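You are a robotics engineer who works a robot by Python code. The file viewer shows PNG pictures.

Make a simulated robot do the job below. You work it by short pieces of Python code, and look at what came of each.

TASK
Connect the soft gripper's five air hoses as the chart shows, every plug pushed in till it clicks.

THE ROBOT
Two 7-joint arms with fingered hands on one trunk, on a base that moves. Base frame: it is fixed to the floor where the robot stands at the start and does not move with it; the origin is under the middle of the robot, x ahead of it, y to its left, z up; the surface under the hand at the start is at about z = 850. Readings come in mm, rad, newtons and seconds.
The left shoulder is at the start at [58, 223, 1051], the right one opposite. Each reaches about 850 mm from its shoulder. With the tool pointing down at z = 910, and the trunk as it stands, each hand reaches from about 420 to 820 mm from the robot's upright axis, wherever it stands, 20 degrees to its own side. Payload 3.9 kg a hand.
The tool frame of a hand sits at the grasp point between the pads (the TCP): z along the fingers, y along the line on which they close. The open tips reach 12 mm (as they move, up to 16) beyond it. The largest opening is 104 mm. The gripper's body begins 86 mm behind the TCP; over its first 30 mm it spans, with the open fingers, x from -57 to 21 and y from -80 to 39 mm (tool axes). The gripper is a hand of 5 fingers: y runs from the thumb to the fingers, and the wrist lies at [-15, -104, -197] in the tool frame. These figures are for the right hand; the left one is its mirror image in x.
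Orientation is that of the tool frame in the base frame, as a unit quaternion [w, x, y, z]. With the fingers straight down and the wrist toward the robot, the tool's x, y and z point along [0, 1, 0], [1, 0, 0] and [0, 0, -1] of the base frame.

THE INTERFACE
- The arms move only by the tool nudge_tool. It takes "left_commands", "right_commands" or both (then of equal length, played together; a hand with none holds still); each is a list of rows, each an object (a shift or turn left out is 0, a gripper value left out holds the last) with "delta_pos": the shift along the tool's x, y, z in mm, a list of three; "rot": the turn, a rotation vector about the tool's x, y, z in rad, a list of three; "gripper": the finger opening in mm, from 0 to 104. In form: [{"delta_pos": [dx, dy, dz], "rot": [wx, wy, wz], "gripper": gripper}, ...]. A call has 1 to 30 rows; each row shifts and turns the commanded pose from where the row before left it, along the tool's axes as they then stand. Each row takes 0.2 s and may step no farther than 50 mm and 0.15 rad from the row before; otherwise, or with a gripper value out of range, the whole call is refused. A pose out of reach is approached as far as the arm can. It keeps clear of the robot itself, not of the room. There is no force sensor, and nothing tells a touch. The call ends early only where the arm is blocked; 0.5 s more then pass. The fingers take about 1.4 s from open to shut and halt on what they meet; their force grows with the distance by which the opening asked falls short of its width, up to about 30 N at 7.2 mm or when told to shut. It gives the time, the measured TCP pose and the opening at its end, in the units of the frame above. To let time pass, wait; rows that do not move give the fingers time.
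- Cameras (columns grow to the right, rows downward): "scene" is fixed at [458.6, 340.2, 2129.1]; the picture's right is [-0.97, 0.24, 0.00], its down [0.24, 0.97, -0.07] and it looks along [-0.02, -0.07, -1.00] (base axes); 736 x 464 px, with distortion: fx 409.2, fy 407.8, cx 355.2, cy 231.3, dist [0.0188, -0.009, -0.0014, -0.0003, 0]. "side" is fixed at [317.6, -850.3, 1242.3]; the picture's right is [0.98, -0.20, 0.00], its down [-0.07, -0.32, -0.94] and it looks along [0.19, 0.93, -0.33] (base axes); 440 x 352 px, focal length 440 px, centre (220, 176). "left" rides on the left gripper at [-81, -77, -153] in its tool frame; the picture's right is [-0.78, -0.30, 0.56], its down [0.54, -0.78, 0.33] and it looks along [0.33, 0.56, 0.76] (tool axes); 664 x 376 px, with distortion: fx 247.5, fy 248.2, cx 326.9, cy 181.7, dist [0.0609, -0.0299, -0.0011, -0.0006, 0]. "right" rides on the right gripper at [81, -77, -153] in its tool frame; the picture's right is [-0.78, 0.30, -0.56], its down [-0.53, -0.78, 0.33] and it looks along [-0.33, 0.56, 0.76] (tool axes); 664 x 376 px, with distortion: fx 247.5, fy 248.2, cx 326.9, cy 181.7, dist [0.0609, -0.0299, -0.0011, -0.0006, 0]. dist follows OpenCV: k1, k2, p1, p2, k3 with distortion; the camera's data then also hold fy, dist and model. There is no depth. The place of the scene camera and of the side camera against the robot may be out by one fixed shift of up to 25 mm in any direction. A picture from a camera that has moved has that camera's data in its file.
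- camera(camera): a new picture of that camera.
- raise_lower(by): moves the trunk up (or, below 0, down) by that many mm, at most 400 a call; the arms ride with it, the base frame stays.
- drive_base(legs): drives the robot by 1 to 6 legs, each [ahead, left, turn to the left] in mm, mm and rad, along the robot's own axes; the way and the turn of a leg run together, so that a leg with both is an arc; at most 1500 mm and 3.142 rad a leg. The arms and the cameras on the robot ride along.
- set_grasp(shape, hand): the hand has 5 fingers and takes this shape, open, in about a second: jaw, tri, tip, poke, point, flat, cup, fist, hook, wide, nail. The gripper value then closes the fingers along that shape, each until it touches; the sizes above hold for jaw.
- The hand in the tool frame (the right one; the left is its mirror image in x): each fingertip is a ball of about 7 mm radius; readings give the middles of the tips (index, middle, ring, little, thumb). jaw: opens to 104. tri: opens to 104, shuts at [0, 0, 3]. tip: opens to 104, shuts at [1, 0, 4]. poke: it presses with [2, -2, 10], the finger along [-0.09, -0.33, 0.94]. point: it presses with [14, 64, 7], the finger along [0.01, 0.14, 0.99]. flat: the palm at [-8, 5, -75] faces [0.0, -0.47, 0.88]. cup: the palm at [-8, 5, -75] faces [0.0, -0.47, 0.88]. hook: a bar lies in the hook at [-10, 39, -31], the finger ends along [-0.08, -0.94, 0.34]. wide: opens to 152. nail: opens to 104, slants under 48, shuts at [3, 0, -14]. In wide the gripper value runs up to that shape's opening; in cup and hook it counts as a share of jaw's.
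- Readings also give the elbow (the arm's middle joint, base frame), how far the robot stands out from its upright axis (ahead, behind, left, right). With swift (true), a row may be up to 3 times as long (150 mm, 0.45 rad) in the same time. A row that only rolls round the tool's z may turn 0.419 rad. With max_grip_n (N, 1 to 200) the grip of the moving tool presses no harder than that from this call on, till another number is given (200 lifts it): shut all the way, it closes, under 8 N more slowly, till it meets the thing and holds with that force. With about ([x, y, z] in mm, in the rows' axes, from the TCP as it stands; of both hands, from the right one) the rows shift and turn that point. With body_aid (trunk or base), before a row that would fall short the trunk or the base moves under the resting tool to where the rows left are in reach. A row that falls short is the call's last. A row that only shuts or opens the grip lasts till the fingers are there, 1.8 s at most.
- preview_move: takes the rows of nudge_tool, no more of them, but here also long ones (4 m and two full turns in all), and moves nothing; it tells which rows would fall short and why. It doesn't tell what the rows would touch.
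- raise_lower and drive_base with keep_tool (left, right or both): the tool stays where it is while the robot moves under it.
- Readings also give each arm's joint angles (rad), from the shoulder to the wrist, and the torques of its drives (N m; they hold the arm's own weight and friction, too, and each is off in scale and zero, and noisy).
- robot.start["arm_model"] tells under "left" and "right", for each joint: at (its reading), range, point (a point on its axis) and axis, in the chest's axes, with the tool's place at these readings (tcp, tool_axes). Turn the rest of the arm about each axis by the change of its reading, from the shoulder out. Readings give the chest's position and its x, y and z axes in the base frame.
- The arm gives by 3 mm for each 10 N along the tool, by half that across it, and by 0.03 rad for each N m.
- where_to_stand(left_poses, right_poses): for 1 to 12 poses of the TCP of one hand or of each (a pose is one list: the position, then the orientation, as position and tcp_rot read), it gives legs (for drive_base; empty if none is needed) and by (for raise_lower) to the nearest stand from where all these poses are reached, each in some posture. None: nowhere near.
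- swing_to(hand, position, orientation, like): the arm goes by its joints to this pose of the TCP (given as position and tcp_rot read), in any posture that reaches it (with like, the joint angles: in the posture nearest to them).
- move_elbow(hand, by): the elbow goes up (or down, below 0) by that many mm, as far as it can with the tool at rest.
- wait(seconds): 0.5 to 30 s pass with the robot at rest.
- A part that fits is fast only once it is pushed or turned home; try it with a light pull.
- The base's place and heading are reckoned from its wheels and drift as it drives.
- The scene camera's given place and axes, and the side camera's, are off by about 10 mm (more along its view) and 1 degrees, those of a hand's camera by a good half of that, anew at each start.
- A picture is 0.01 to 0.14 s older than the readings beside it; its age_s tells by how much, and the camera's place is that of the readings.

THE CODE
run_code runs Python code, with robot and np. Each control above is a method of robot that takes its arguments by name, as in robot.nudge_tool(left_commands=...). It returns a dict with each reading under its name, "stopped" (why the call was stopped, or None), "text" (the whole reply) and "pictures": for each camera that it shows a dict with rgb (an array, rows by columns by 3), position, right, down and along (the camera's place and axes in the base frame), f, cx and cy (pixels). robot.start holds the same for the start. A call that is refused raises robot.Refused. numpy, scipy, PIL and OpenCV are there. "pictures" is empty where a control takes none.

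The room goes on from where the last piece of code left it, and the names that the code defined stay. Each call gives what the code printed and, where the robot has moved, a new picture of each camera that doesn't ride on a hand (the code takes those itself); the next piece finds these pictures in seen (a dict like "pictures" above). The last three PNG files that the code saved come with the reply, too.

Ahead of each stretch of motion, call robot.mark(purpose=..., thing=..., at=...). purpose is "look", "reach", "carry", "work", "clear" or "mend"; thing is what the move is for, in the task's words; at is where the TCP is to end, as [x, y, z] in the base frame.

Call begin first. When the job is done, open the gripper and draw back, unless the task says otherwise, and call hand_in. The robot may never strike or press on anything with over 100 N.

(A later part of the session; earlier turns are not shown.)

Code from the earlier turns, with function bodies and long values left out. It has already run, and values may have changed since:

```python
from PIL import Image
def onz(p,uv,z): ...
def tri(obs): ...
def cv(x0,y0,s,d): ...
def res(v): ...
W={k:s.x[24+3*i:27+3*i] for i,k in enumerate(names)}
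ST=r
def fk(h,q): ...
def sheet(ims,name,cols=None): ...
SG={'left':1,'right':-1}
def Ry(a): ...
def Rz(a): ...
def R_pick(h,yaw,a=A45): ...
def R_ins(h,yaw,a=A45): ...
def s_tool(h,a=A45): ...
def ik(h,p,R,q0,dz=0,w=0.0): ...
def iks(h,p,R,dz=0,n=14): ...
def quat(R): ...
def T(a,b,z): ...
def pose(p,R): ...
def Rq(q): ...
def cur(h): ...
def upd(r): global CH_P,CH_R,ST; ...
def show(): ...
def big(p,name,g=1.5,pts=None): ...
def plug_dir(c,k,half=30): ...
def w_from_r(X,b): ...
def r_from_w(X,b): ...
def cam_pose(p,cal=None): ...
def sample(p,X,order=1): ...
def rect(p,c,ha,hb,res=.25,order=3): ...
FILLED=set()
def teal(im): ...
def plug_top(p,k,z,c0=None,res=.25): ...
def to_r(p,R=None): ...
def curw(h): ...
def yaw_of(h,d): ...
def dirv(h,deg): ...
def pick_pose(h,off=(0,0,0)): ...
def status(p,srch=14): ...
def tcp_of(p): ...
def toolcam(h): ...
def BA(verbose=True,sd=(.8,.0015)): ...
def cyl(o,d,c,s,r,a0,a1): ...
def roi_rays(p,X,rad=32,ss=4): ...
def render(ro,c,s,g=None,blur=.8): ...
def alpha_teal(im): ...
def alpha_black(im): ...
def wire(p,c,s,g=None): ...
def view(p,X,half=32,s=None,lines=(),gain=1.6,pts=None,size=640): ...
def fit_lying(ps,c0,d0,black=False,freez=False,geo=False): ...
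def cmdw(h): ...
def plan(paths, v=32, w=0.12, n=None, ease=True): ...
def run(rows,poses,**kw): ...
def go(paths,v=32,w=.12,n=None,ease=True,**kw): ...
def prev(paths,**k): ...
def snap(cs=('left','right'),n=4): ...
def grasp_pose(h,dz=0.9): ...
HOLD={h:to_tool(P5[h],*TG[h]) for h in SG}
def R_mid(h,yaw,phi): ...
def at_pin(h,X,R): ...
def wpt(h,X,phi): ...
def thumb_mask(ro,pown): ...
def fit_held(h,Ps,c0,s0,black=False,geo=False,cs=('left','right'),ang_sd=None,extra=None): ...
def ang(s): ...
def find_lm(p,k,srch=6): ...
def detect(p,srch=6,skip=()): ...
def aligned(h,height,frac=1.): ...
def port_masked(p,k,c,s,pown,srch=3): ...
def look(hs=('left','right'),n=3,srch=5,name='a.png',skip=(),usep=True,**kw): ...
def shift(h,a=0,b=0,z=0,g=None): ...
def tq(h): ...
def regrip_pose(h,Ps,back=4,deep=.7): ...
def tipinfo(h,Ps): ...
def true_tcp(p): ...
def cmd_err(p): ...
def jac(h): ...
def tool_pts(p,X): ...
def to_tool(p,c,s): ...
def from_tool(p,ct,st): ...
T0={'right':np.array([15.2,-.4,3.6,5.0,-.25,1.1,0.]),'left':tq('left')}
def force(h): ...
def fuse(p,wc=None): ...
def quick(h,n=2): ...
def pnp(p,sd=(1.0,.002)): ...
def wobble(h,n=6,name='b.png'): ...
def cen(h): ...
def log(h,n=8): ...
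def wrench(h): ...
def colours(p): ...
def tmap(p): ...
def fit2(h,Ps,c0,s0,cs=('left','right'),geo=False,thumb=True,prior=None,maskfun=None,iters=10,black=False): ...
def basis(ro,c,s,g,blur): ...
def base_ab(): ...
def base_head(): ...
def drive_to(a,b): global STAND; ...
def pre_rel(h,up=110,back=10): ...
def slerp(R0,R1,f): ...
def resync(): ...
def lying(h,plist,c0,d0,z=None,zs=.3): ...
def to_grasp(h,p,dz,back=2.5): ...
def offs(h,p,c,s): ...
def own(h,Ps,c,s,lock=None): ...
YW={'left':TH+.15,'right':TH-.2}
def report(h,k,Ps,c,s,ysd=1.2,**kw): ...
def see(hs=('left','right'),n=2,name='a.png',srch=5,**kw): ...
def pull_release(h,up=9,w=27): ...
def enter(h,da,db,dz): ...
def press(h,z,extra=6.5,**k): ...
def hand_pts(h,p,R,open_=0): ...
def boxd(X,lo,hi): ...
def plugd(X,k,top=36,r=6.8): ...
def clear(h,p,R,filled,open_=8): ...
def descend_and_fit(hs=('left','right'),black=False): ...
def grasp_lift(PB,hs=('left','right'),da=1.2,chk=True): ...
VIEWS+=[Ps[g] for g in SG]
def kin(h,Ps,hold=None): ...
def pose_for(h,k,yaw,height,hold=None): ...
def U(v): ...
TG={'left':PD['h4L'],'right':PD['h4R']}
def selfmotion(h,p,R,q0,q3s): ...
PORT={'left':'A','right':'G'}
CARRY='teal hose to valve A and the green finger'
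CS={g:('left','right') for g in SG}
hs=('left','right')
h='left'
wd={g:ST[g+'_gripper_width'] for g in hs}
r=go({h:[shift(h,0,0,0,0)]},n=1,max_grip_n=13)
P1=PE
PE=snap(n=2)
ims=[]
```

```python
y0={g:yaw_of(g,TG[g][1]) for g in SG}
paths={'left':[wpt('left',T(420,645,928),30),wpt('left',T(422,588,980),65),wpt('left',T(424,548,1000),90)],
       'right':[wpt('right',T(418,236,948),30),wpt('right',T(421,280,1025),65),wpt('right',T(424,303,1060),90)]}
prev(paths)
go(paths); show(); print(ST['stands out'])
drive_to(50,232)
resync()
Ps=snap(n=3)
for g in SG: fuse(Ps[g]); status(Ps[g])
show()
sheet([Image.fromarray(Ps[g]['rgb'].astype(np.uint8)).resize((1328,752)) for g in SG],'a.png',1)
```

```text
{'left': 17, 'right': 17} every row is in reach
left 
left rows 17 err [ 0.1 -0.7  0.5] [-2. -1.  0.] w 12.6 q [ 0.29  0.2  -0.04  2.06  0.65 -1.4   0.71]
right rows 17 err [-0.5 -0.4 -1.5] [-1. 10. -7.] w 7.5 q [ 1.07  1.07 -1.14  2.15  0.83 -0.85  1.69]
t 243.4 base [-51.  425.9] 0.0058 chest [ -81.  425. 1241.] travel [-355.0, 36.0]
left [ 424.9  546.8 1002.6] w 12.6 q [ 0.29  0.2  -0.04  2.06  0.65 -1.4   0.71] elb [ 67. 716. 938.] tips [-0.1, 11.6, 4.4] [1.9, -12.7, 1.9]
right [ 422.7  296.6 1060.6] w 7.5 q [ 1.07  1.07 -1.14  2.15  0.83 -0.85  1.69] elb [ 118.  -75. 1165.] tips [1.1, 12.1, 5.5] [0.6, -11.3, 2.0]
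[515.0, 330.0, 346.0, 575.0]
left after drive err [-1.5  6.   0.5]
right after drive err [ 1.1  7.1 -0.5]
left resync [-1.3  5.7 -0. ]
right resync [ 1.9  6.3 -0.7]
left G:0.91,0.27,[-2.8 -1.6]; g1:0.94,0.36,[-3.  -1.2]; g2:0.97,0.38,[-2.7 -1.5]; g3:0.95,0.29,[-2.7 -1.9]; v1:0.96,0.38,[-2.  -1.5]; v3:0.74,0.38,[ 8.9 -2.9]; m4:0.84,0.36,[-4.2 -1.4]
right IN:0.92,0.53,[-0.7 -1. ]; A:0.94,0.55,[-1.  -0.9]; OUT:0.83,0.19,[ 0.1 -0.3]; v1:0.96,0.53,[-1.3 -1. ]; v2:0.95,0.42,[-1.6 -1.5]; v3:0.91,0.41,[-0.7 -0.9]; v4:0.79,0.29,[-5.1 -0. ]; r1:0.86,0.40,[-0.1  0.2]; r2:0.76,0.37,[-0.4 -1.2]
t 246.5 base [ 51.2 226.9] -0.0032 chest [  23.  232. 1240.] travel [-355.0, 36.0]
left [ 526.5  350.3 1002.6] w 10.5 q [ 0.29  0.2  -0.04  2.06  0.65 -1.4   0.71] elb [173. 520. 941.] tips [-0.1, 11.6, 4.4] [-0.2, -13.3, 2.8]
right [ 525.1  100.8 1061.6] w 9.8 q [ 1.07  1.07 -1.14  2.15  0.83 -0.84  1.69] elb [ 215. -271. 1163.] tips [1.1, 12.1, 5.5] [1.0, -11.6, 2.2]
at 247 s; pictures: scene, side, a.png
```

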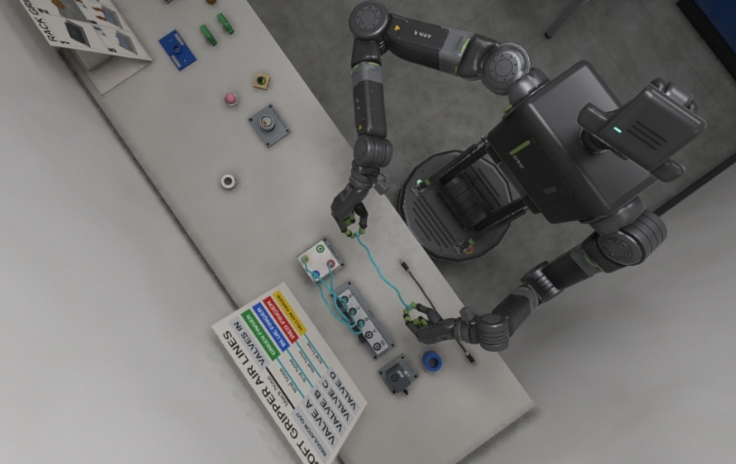

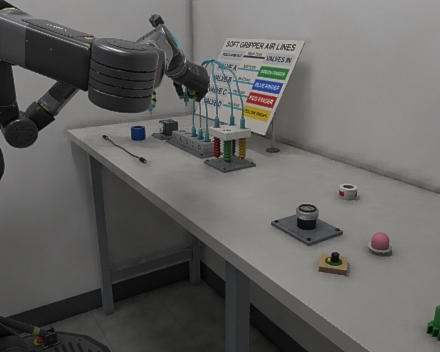

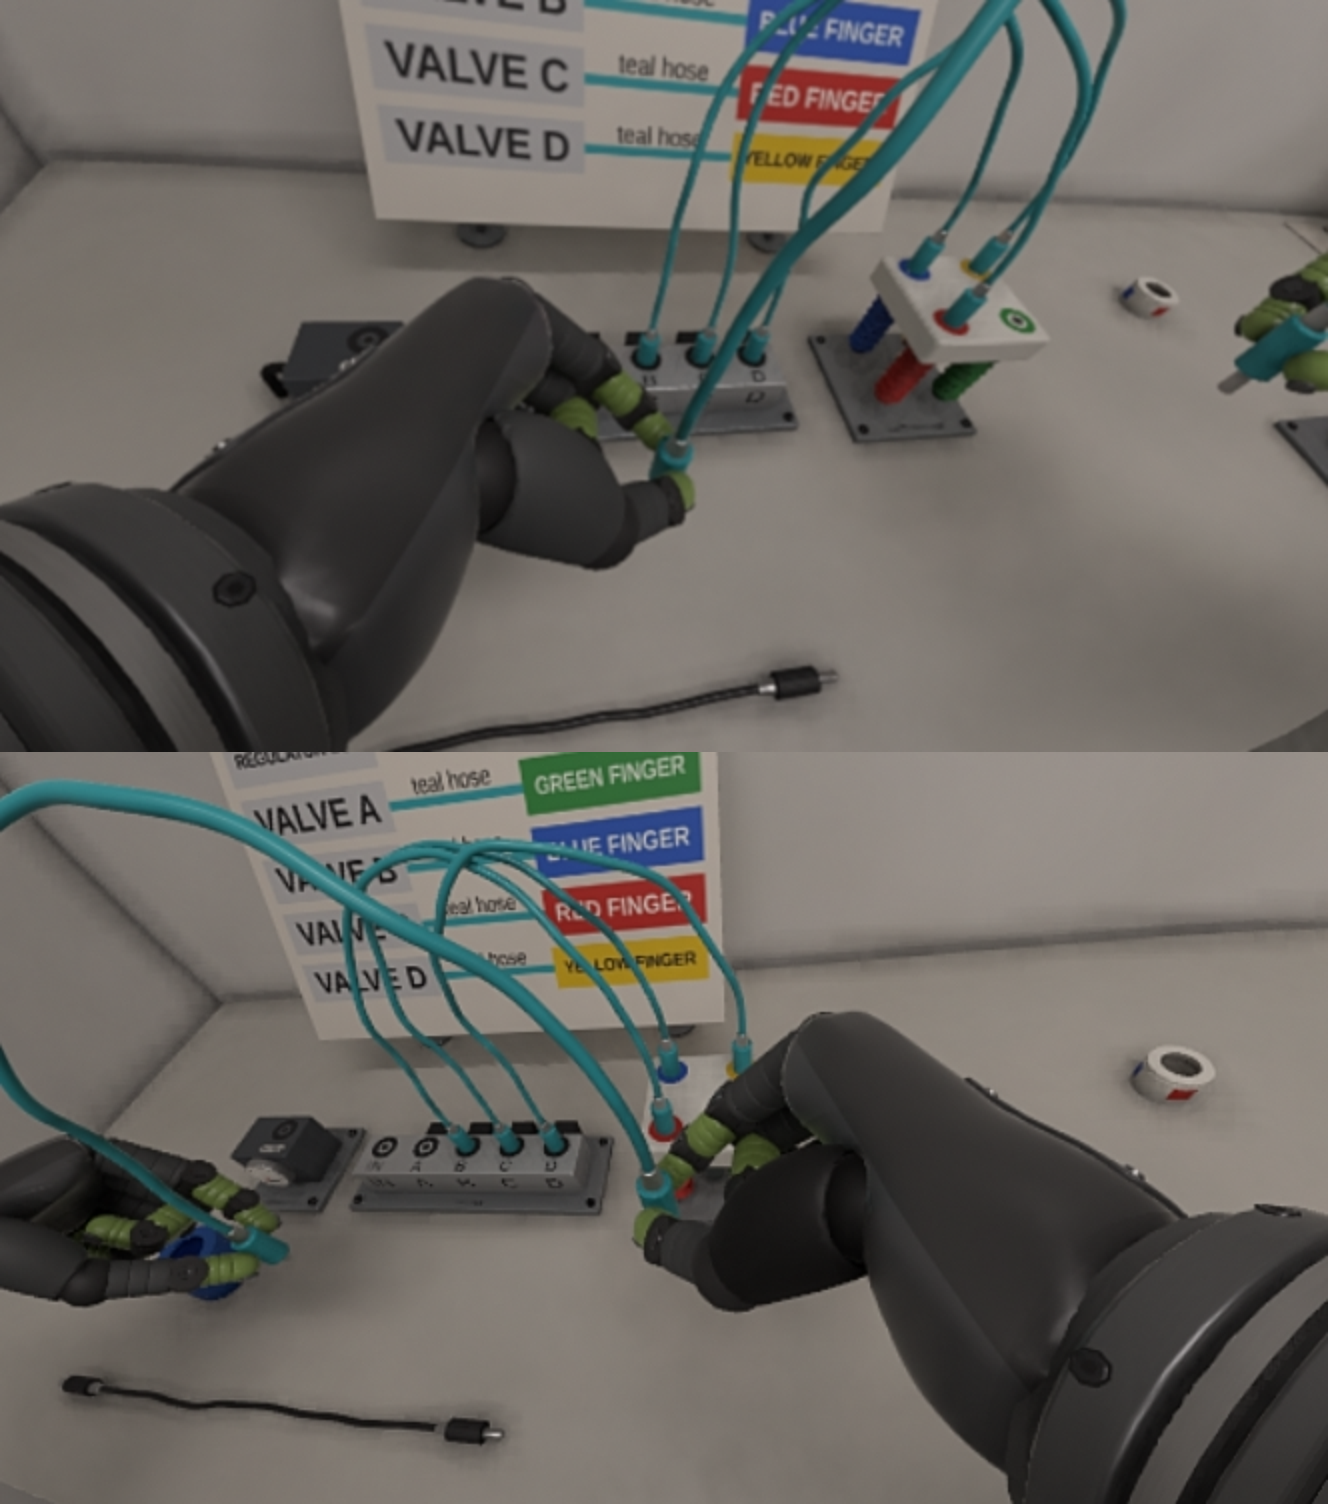

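```python
for g in SG: detect(Ps[g],5); print(g,list(Ps[g]['obs']))
VIEWS+=[Ps[g] for g in SG]; BA()
ims=[]
for g in SG: ims+=report(g,PORT[g],Ps,*from_tool(Ps[g],*HOLD[g]))
sheet(ims,'a.png',2); print(base_ab())
for g in SG:
    p,R=aligned(g,-12); print(g,clear(g,p,R,FILLED))
```

```text
left ['G', 'g1', 'g2', 'g3', 'v1']
right ['IN', 'A', 'v1', 'v2', 'v3']
left [-0.74 -2.4  -5.93] [  4.9 -10.1   4.6] +- [0.43 0.63 0.7 ]
right [-3.1   1.56 -5.61] [ -4.5 -12.3  -2. ] +- [0.5  0.68 0.81]
base {5: [0.6943, 1.6171, 0.0061], 6: [0.0, 0.0, 0.0], 7: [3.1038, 1.6814, 0.0102]}
{'IN': [668.8, 408.9, 890.0], 'D': [669.1, 241.1, 890.0], 'G': [637.2, 79.2, 960.0], 'Bl': [689.1, 131.2, 959.9], 'OUT': [677.8, 507.9, 905.7], 'v1': [631.2, 211.1, 858.8]} sz 0.52
rms [0.4, 0.2, 0.2, 0.3, 0.3, 0.3, 0.2, 0.2]
left A tip-port [-138.6  -17.3   82.1] ctr [-139.1  -17.6  107.1] tilt [1.2 0.8] hold [0.1 0.5 7. ] [0.717 0.019 0.697] rms 0.06
left plug beyond tips [1.7 2.8] tips behind ctr [1.7 3.4] y [-11.1  13.8]
right G tip-port [-108.6   30.    72.9] ctr [-106.5   30.    97.8] tilt [-4.7 -0.1] hold [1.4 0.1 6.3] [-0.716 -0.073  0.694] rms 0.054
right plug beyond tips [0.8 3.2] tips behind ctr [1.3 1.8] y [-12.   11.7]
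[ 53.873 226.82 ]
left {'vblock': (7, 'th1')}
right {'gblock': (4, 'th1'), 'Y': (19, 'idx1')}
at 247 s; pictures: a.png
```

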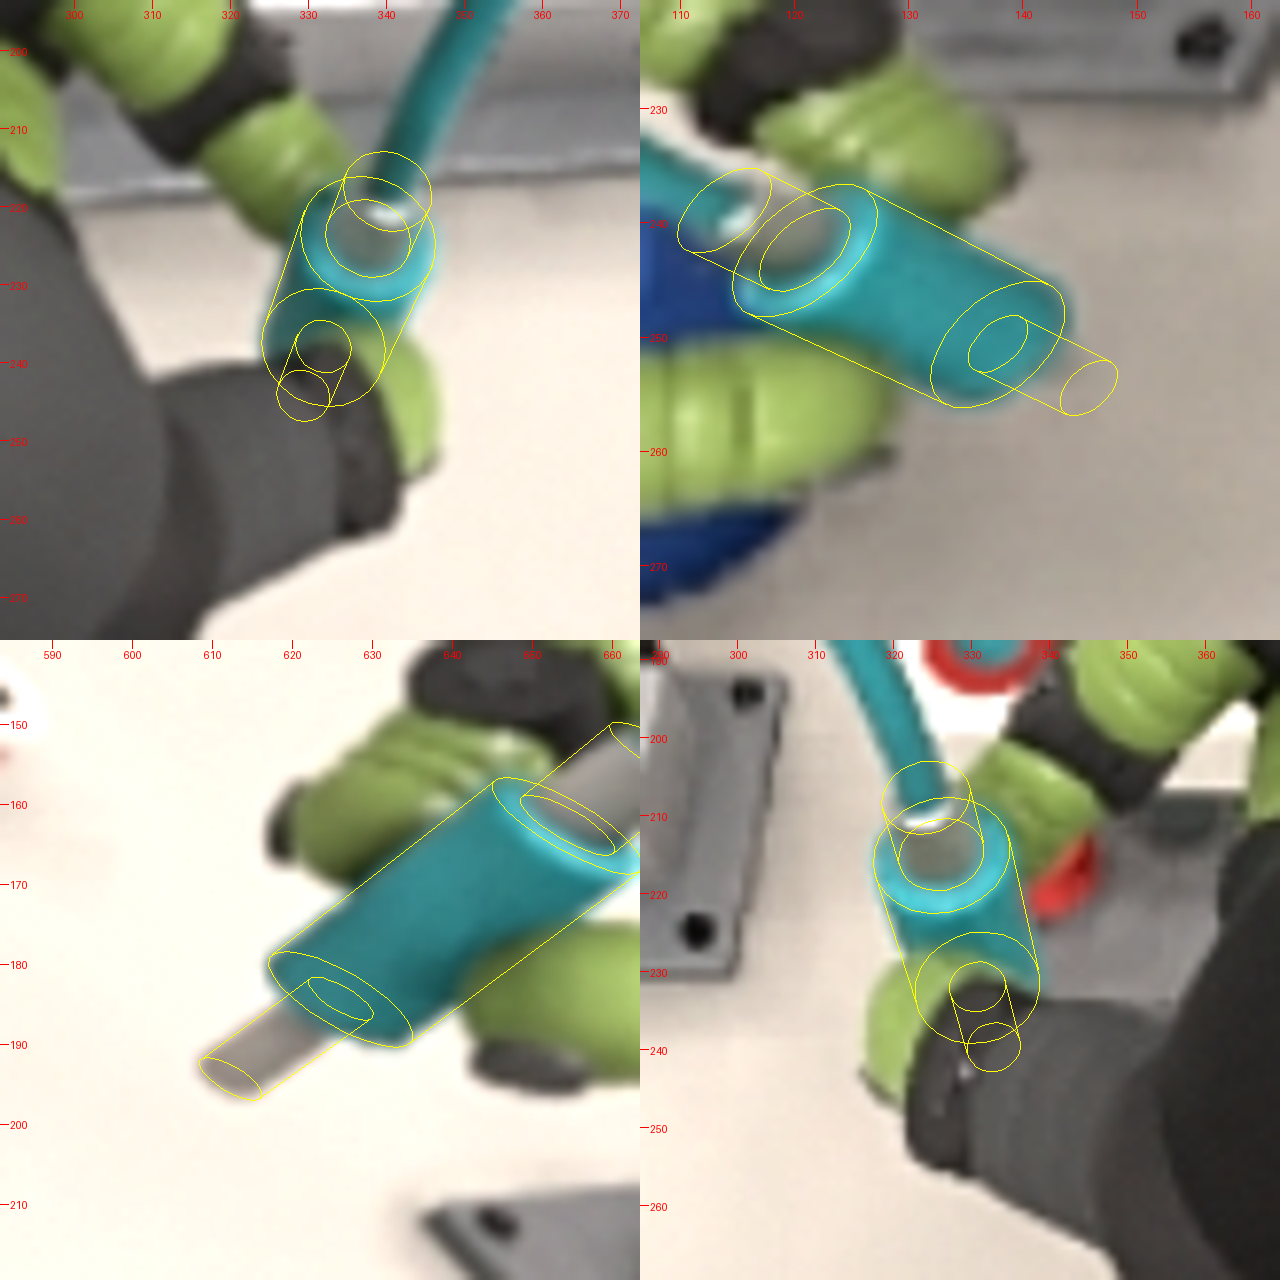

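```python
paths={}
for g in SG:
    pT,RTg=aligned(g,9); p0,R0=cmdw(g)
    paths[g]=[(pT+T(-38,0,30),slerp(R0,RTg,.7)),(pT,RTg)]
robot.mark(purpose='carry',thing=CARRY,at=list(paths['left'][-1][0]))
go(paths,v=26)
H0=dict(HOLD)
Ps=see(n=4)
for g in SG: kin(g,Ps,H0[g])
```

```text
left rows 9 err [-0.3  2.1 -0.7] [-6. -3.  2.] w 11.6 q [ 0.57  0.21 -0.11  1.35  0.78 -1.07  0.44]
right rows 9 err [-1.6  0.5 -2.5] [2. 2. 5.] w 8.5 q [ 1.01  0.92 -1.19  1.7   0.88 -0.53  1.39]
{'left': ['g1', 'g2', 'v1', 'v3'], 'right': ['A', 'g1', 'g2', 'v1', 'v2', 'v3']}
left A tip-port [0.5 3.5 8.9] ctr [ 0.4  2.5 33.9] tilt [0.4 2.3] hold [0.6 0.6 6.8] [0.745 0.032 0.666] rms 0.055
left plug beyond tips [1.3 3. ] tips behind ctr [1.8 2.5] y [-11.   13.8]
right G tip-port [-0.3 -2.2  5.8] ctr [-0.2 -0.1 30.8] tilt [-0.3 -4.6] hold [0.  0.1 7.6] [-0.772 -0.065  0.633] rms 0.046
right plug beyond tips [1. 3.] tips behind ctr [2.9 3.5] y [-12.   12.7]
left A kin tip-port [0.4 1.9 9.1] ctr [ 0.4  2.  34.1] tilt [ 0.  -0.2]
right G kin tip-port [-0.2 -0.   7.6] ctr [-0.3 -0.1 32.6] tilt [0.2 0.1]
at 249 s; pictures: scene, side, a.png
```

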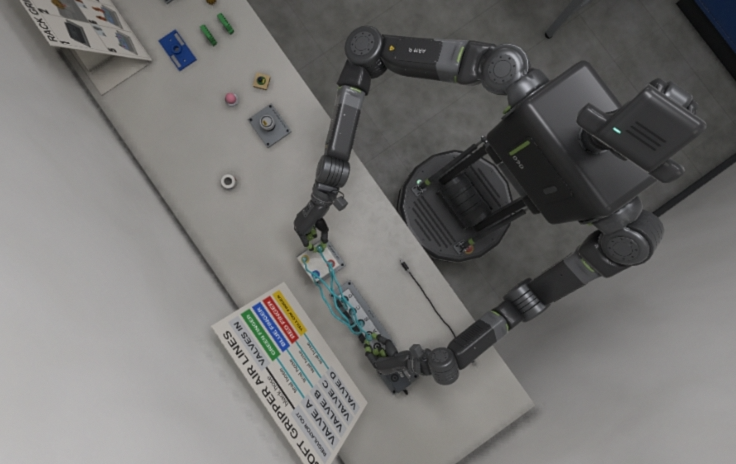

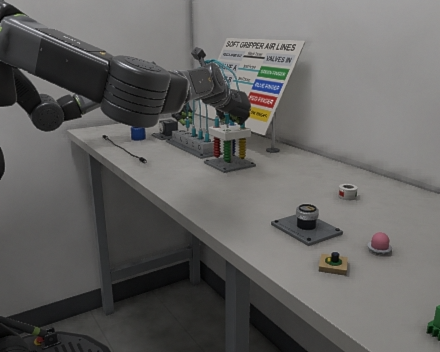

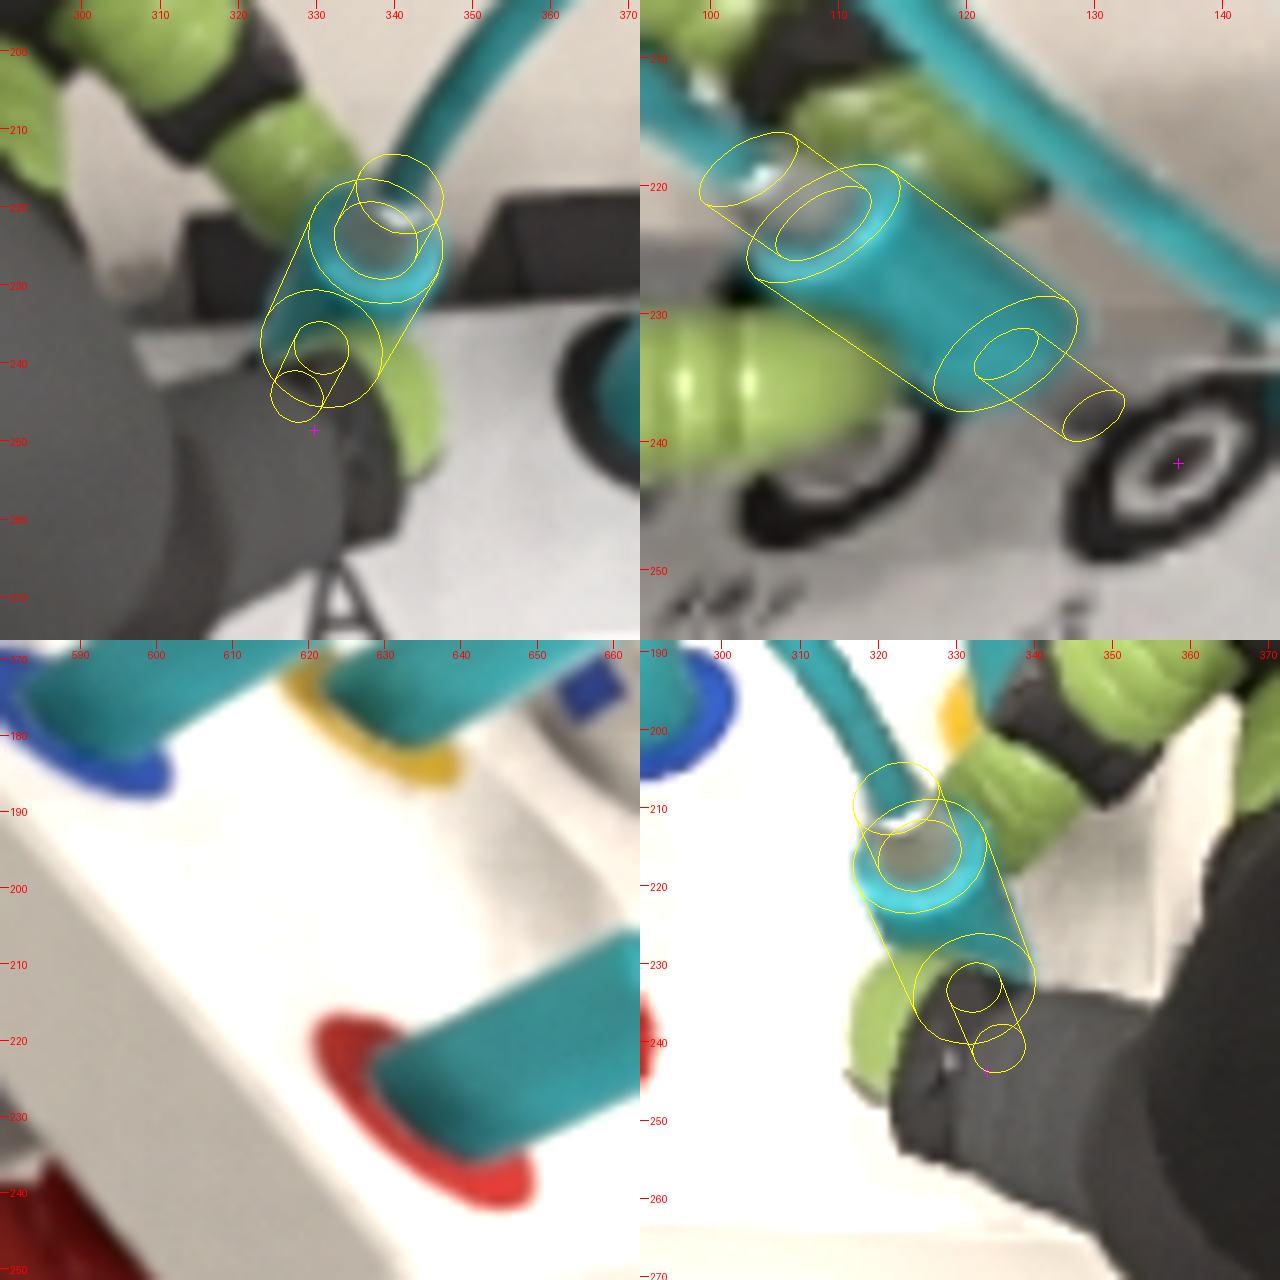

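```python
for g in SG: kin(g,Ps)
robot.mark(purpose='work',thing='plug into valve A',at=list(W['A']+[0,0,17]))
go({'left':[aligned('left',2)],'right':[aligned('right',4)]},n=3)
H0=dict(HOLD); CS['right']=('right',)
Ps=see(n=4)
for g in SG: T0[g]=tq(g)
```

```text
left A kin tip-port [0.5 3.5 8.9] ctr [ 0.4  2.5 33.9] tilt [0.4 2.3]
right G kin tip-port [-0.3 -2.2  5.8] ctr [-0.2 -0.1 30.8] tilt [-0.3 -4.6]
left rows 3 err [0.2 1.7 0.8] [-4. -0.  4.] w 11.6 q [ 0.57  0.22 -0.13  1.32  0.83 -1.03  0.44]
right rows 3 err [-1.   1.7 -1.8] [-3. 10.  2.] w 8.5 q [ 0.99  0.92 -1.19  1.67  0.94 -0.44  1.38]
{'left': ['g2', 'v1', 'v3'], 'right': ['g1', 'g2', 'v1']}
left A tip-port [-0.1 -0.4  3.1] ctr [ 0.2 -0.9 28.1] tilt [-0.7  1.1] hold [0.6 0.5 6.9] [0.757 0.025 0.653] rms 0.054
left plug beyond tips [1.4 3. ] tips behind ctr [1.9 2.5] y [-11.1  13.7]
right G tip-port [ 0.2 -0.8  3.7] ctr [-0.2 -0.2 28.7] tilt [ 1.1 -1.2] hold [-0.2  0.5  7.7] [-0.781 -0.036  0.624] rms 0.043
right plug beyond tips [0.9 4.5] tips behind ctr [2.8 3. ] y [-11.6  11.5]
at 251 s; pictures: scene, side, a.png
```

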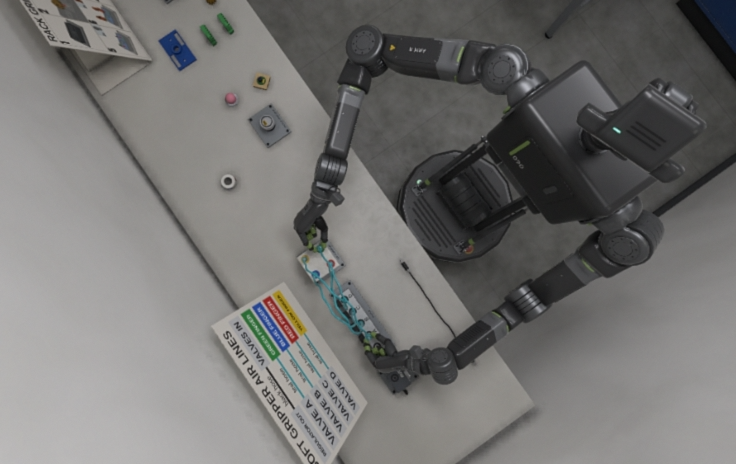

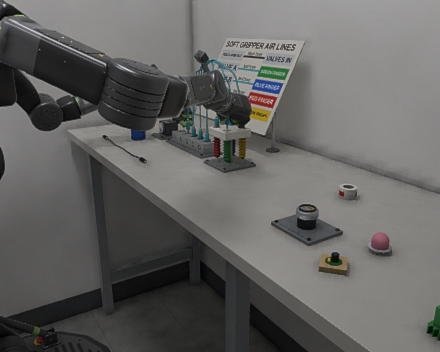

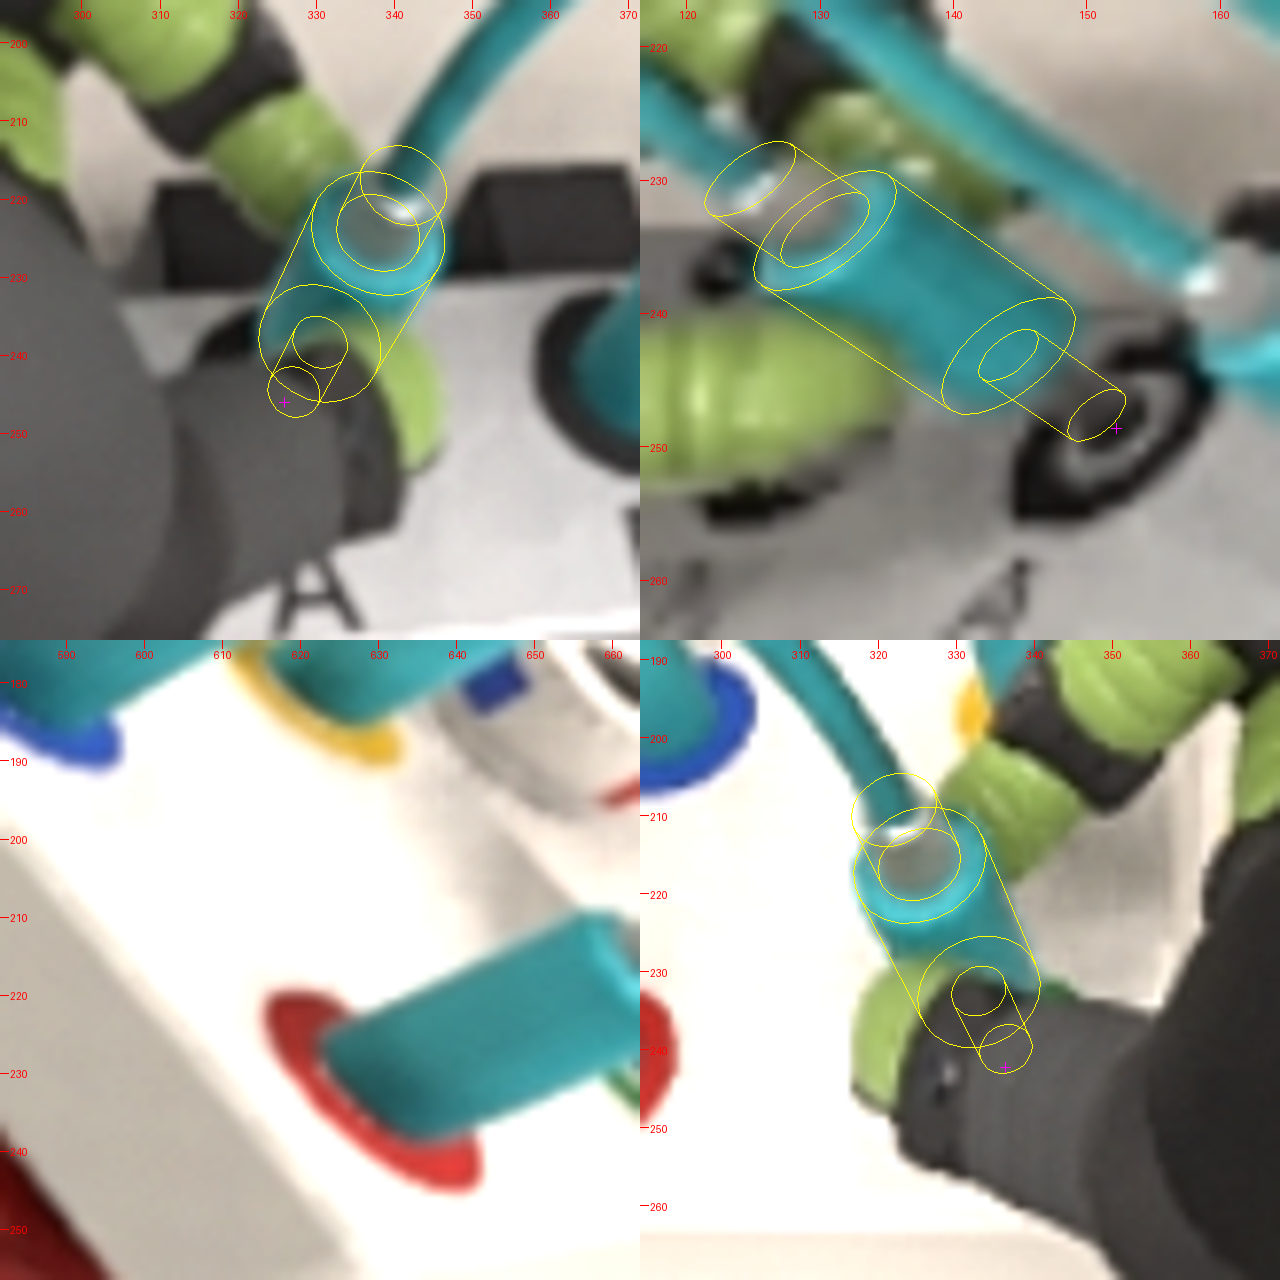

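```python
h='left'; HA=HOLD[h]
z=enter(h,0.1,0.5,7.3); print(z)
```

```text
left rows 3 err [-0.   2.6  0.8] [-7. -3.  5.] w 10.9 q [ 0.56  0.22 -0.13  1.3   0.84 -1.02  0.42]
F [-0.4  0.9  3.3]
{'left': ['g2', 'v1', 'v3'], 'right': ['g1', 'g2', 'v1']}
left A tip-port [-0.3  0.4 -2.4] ctr [ 0.6 -0.6 22.6] tilt [-2.1  2.1] hold [-0.5  0.8  6.6] [0.773 0.    0.635] rms 0.051
left plug beyond tips [1.6 2.2] tips behind ctr [2.1 2.5] y [-9.4 12.7]
22.55577476817814
at 252 s; pictures: scene, side, a.png
```

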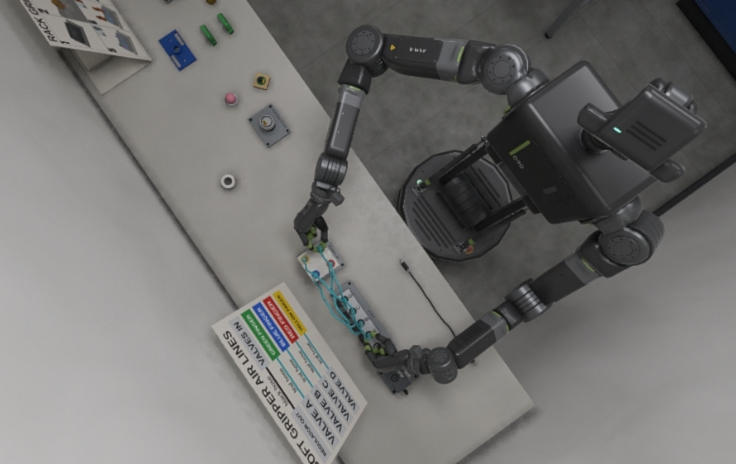

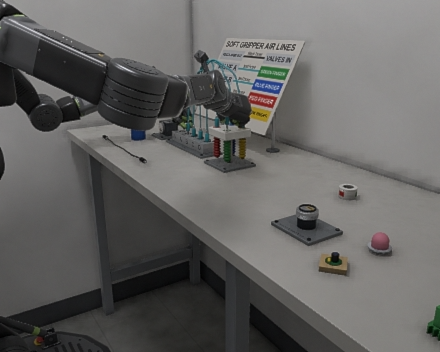

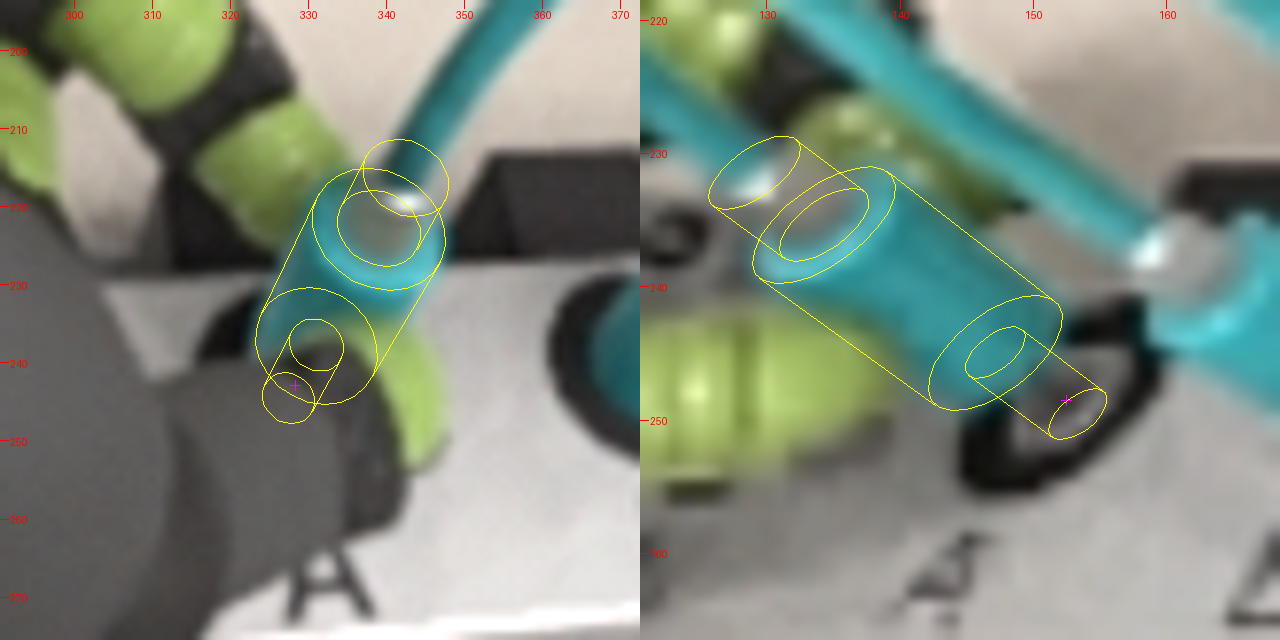

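```python
go({h:[shift(h,-1.5,0.5,-(z-13.2+7.5))]},n=5,max_grip_n=19); print('F',force(h))
Ps=see((h,),n=3)
```

```text
left rows 5 err [0.7 2.9 8.4] [-9. -9.  7.] w 10.9 q [ 0.55  0.21 -0.13  1.28  0.85 -0.99  0.39]
F [-2.6  5.  11.5]
{'left': ['g2', 'v1', 'v3'], 'right': ['g1', 'g2', 'v1']}
left A tip-port [  0.2   0.4 -12. ] ctr [ 0.3 -1.1 13. ] tilt [-0.2  3.6] hold [-3.1  1.2  6.5] [0.788 0.031 0.615] rms 0.056
left plug beyond tips [1.9 4.4] tips behind ctr [2.6 2. ] y [-9.3 12.5]
at 254 s; pictures: scene, side, a.png
```

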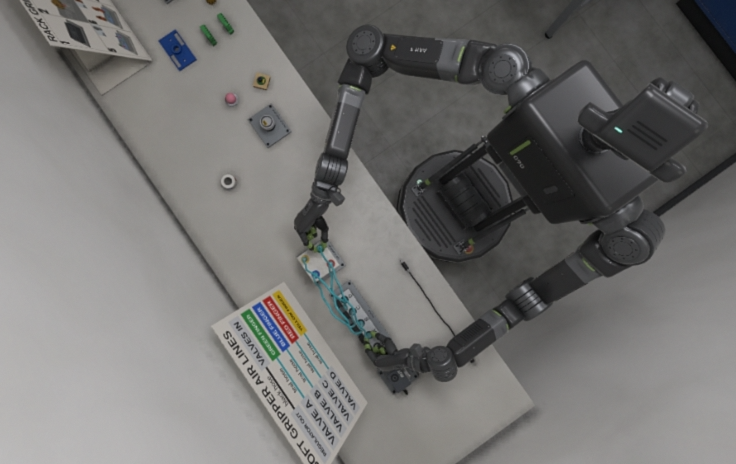

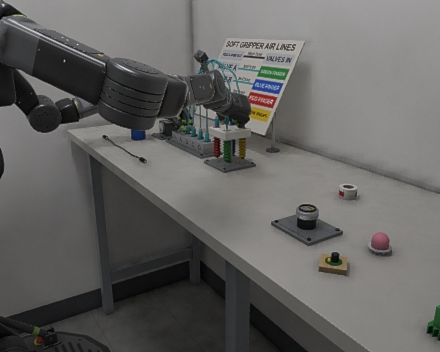

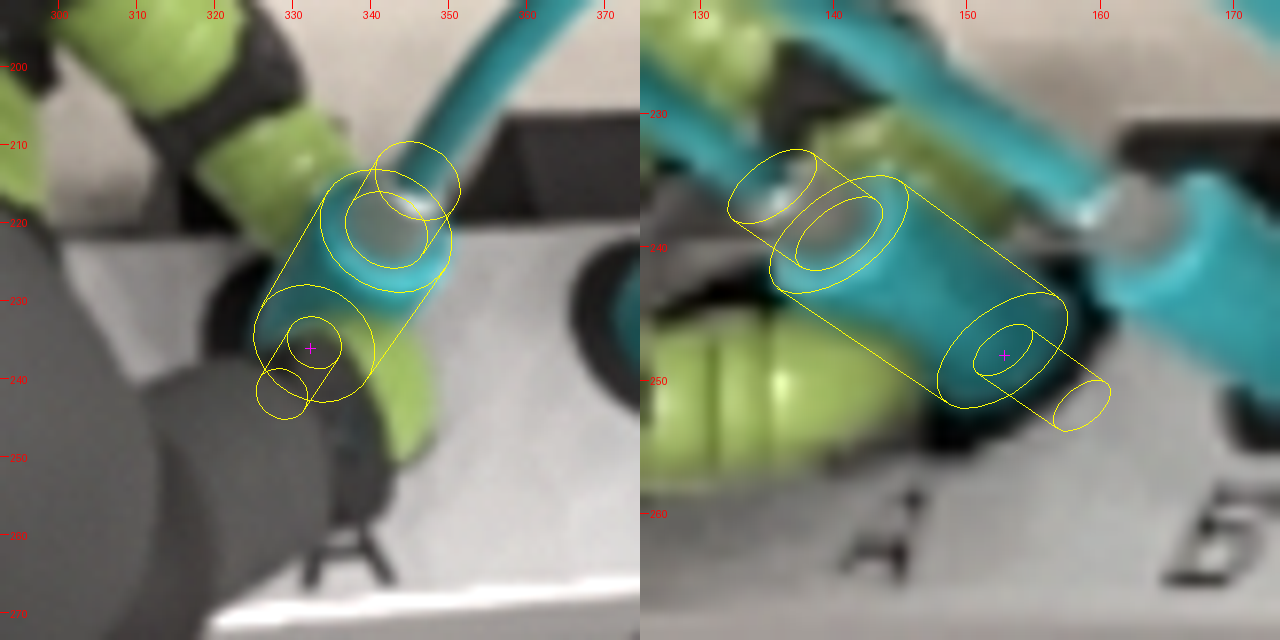

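```python
robot.mark(purpose='work',thing='light pull on the plug in valve A',at=list(W['A']+[0,0,20]))
go({h:[shift(h,0.8,0.3,13)]},n=3); print('F',force(h))
Ps=see((h,),n=3)
```

```text
left rows 3 err [ 0.2  2.2 -4.4] [0. 4. 1.] w 9.9 q [ 0.56  0.22 -0.13  1.29  0.84 -1.01  0.41]
F [ 0.6  0.1 -6.3]
{'left': ['g2', 'v1', 'v3'], 'right': ['g1', 'g2', 'v1', 'v3', 'r3']}
left A tip-port [  0.    0.5 -11.6] ctr [-0.3 -0.8 13.4] tilt [0.6 3. ] hold [-0.7  0.7  7.4] [0.774 0.056 0.63 ] rms 0.06
left plug beyond tips [2.5 4.8] tips behind ctr [2.4 3.2] y [-9.1 11.7]
at 255 s; pictures: scene, side, a.png
```

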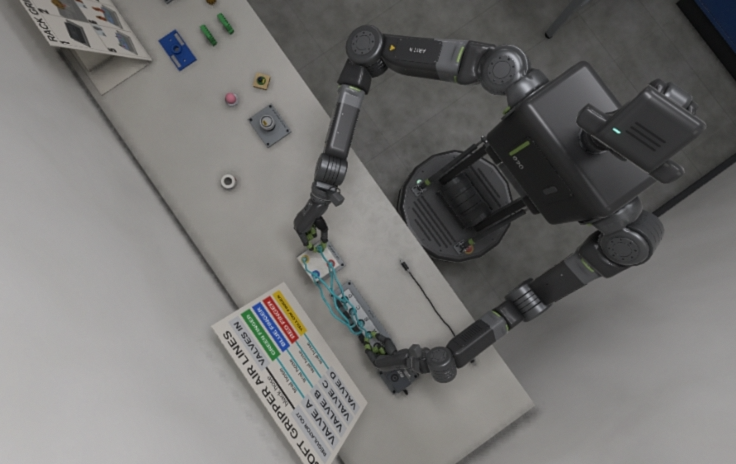

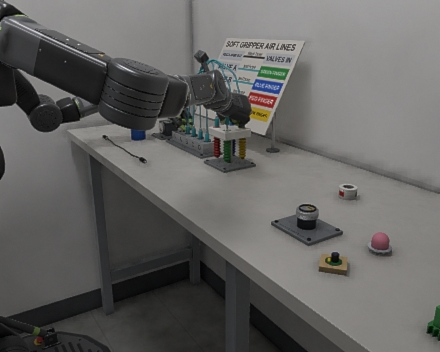

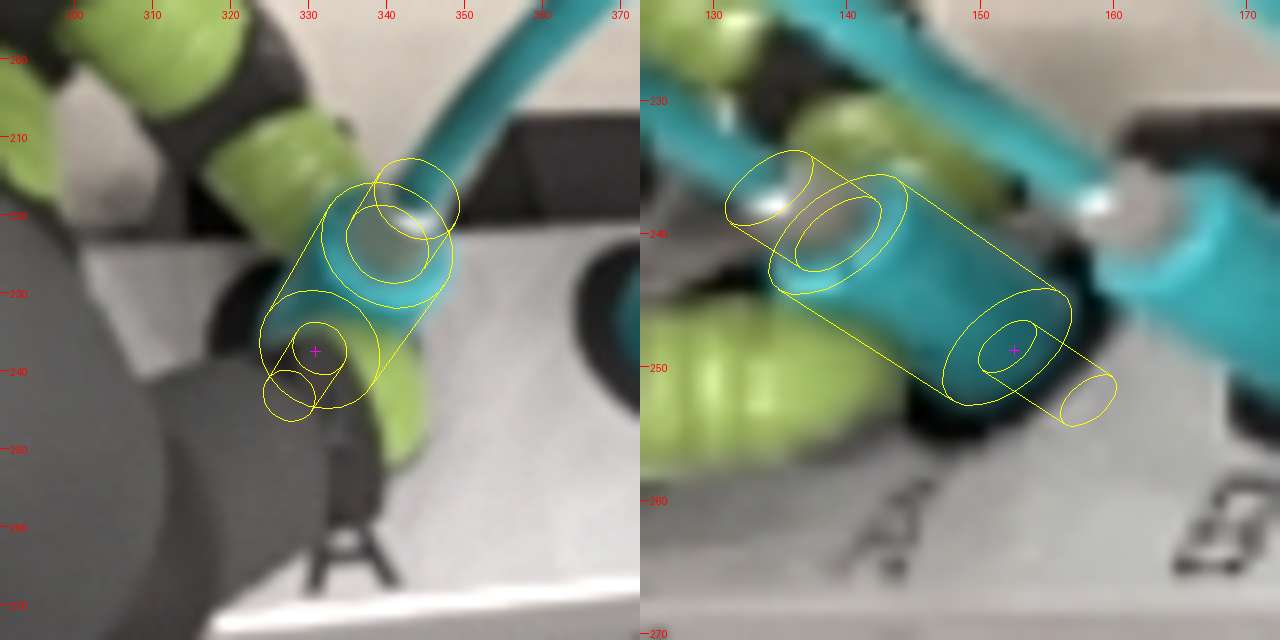

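```python
FILLED.add('A'); robot.mark(purpose='clear',thing='plug in valve A',at=list(T(530,360,990)))
go({h:[shift(h,0,0,-2,27)]},n=1)
p0,R0=cmdw(h); outL=Rz(YW['left'])@np.array([0,1.,0])
go({h:[(p0+34*outL+[0,0,24],R0,30),(p0+T(-60,25,62),R0,32),(T(530,355,990),R_ins(h,YW['left']),32)]})
h='right'; CS[h]=('left','right')
Ps=see((h,),n=4); T0[h]=tq(h)
```

```text
left rows 1 err [-1.4  2.2  0.4] [-4. -0.  4.] w 27.6 q [ 0.55  0.22 -0.13  1.3   0.84 -1.01  0.41]
left rows 9 err [ 1.1 -0.1 -0.3] [-6.  1.  5.] w 28.6 q [ 0.27  0.31 -0.11  2.04  0.69 -1.29  0.78]
{'left': ['G', 'OUT', 'g1', 'g2', 'g3', 'v1'], 'right': ['IN', 'g1', 'g2', 'v1']}
right G tip-port [ 0.1 -0.8  5.2] ctr [-1.1 -0.4 30.1] tilt [ 2.8 -1. ] hold [ 0.8 -0.1  6.3] [-0.775 -0.008  0.631] rms 0.045
right plug beyond tips [0.4 4.1] tips behind ctr [0.8 1.6] y [-12.2  10.9]
at 260 s; pictures: scene, side, a.png
```

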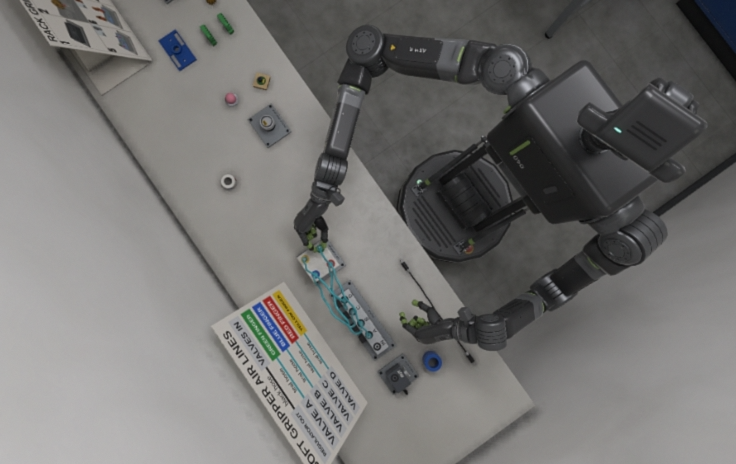

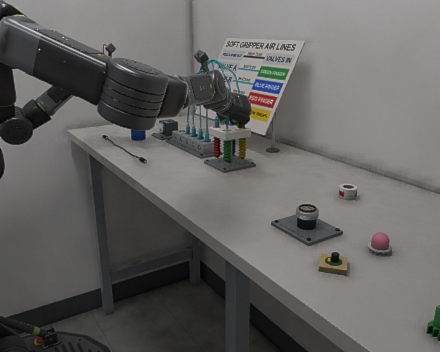

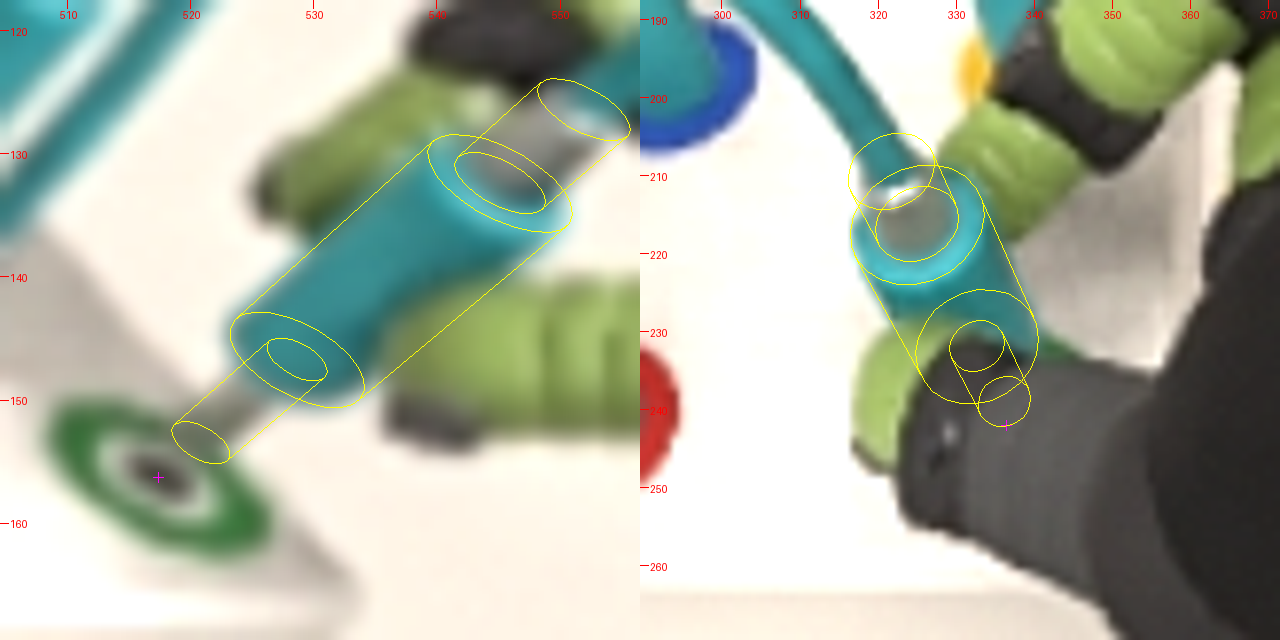

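```python
robot.mark(purpose='work',thing='plug into the green finger port',at=list(W['G']+[0,0,17]))
go({h:[aligned(h,1.8,.8)]},n=2)
Ps=see((h,),n=4); T0[h]=tq(h)
```

```text
right rows 2 err [-1.4  1.9 -2.4] [-2.  2.  5.] w 8.5 q [ 1.    0.92 -1.21  1.65  1.   -0.44  1.35]
{'left': ['OUT', 'g1', 'g2', 'g3', 'v1', 'G'], 'right': ['IN', 'g1', 'g2', 'v1', 'v3']}
right G tip-port [0.3 0.  1.7] ctr [-0.2  0.  26.6] tilt [1. 0.] hold [ 0.9 -0.2  6.3] [-0.772 -0.01   0.636] rms 0.049
right plug beyond tips [0.5 4.1] tips behind ctr [0.7 1.6] y [-12.3  10.8]
at 260 s; pictures: scene, side, a.png
```

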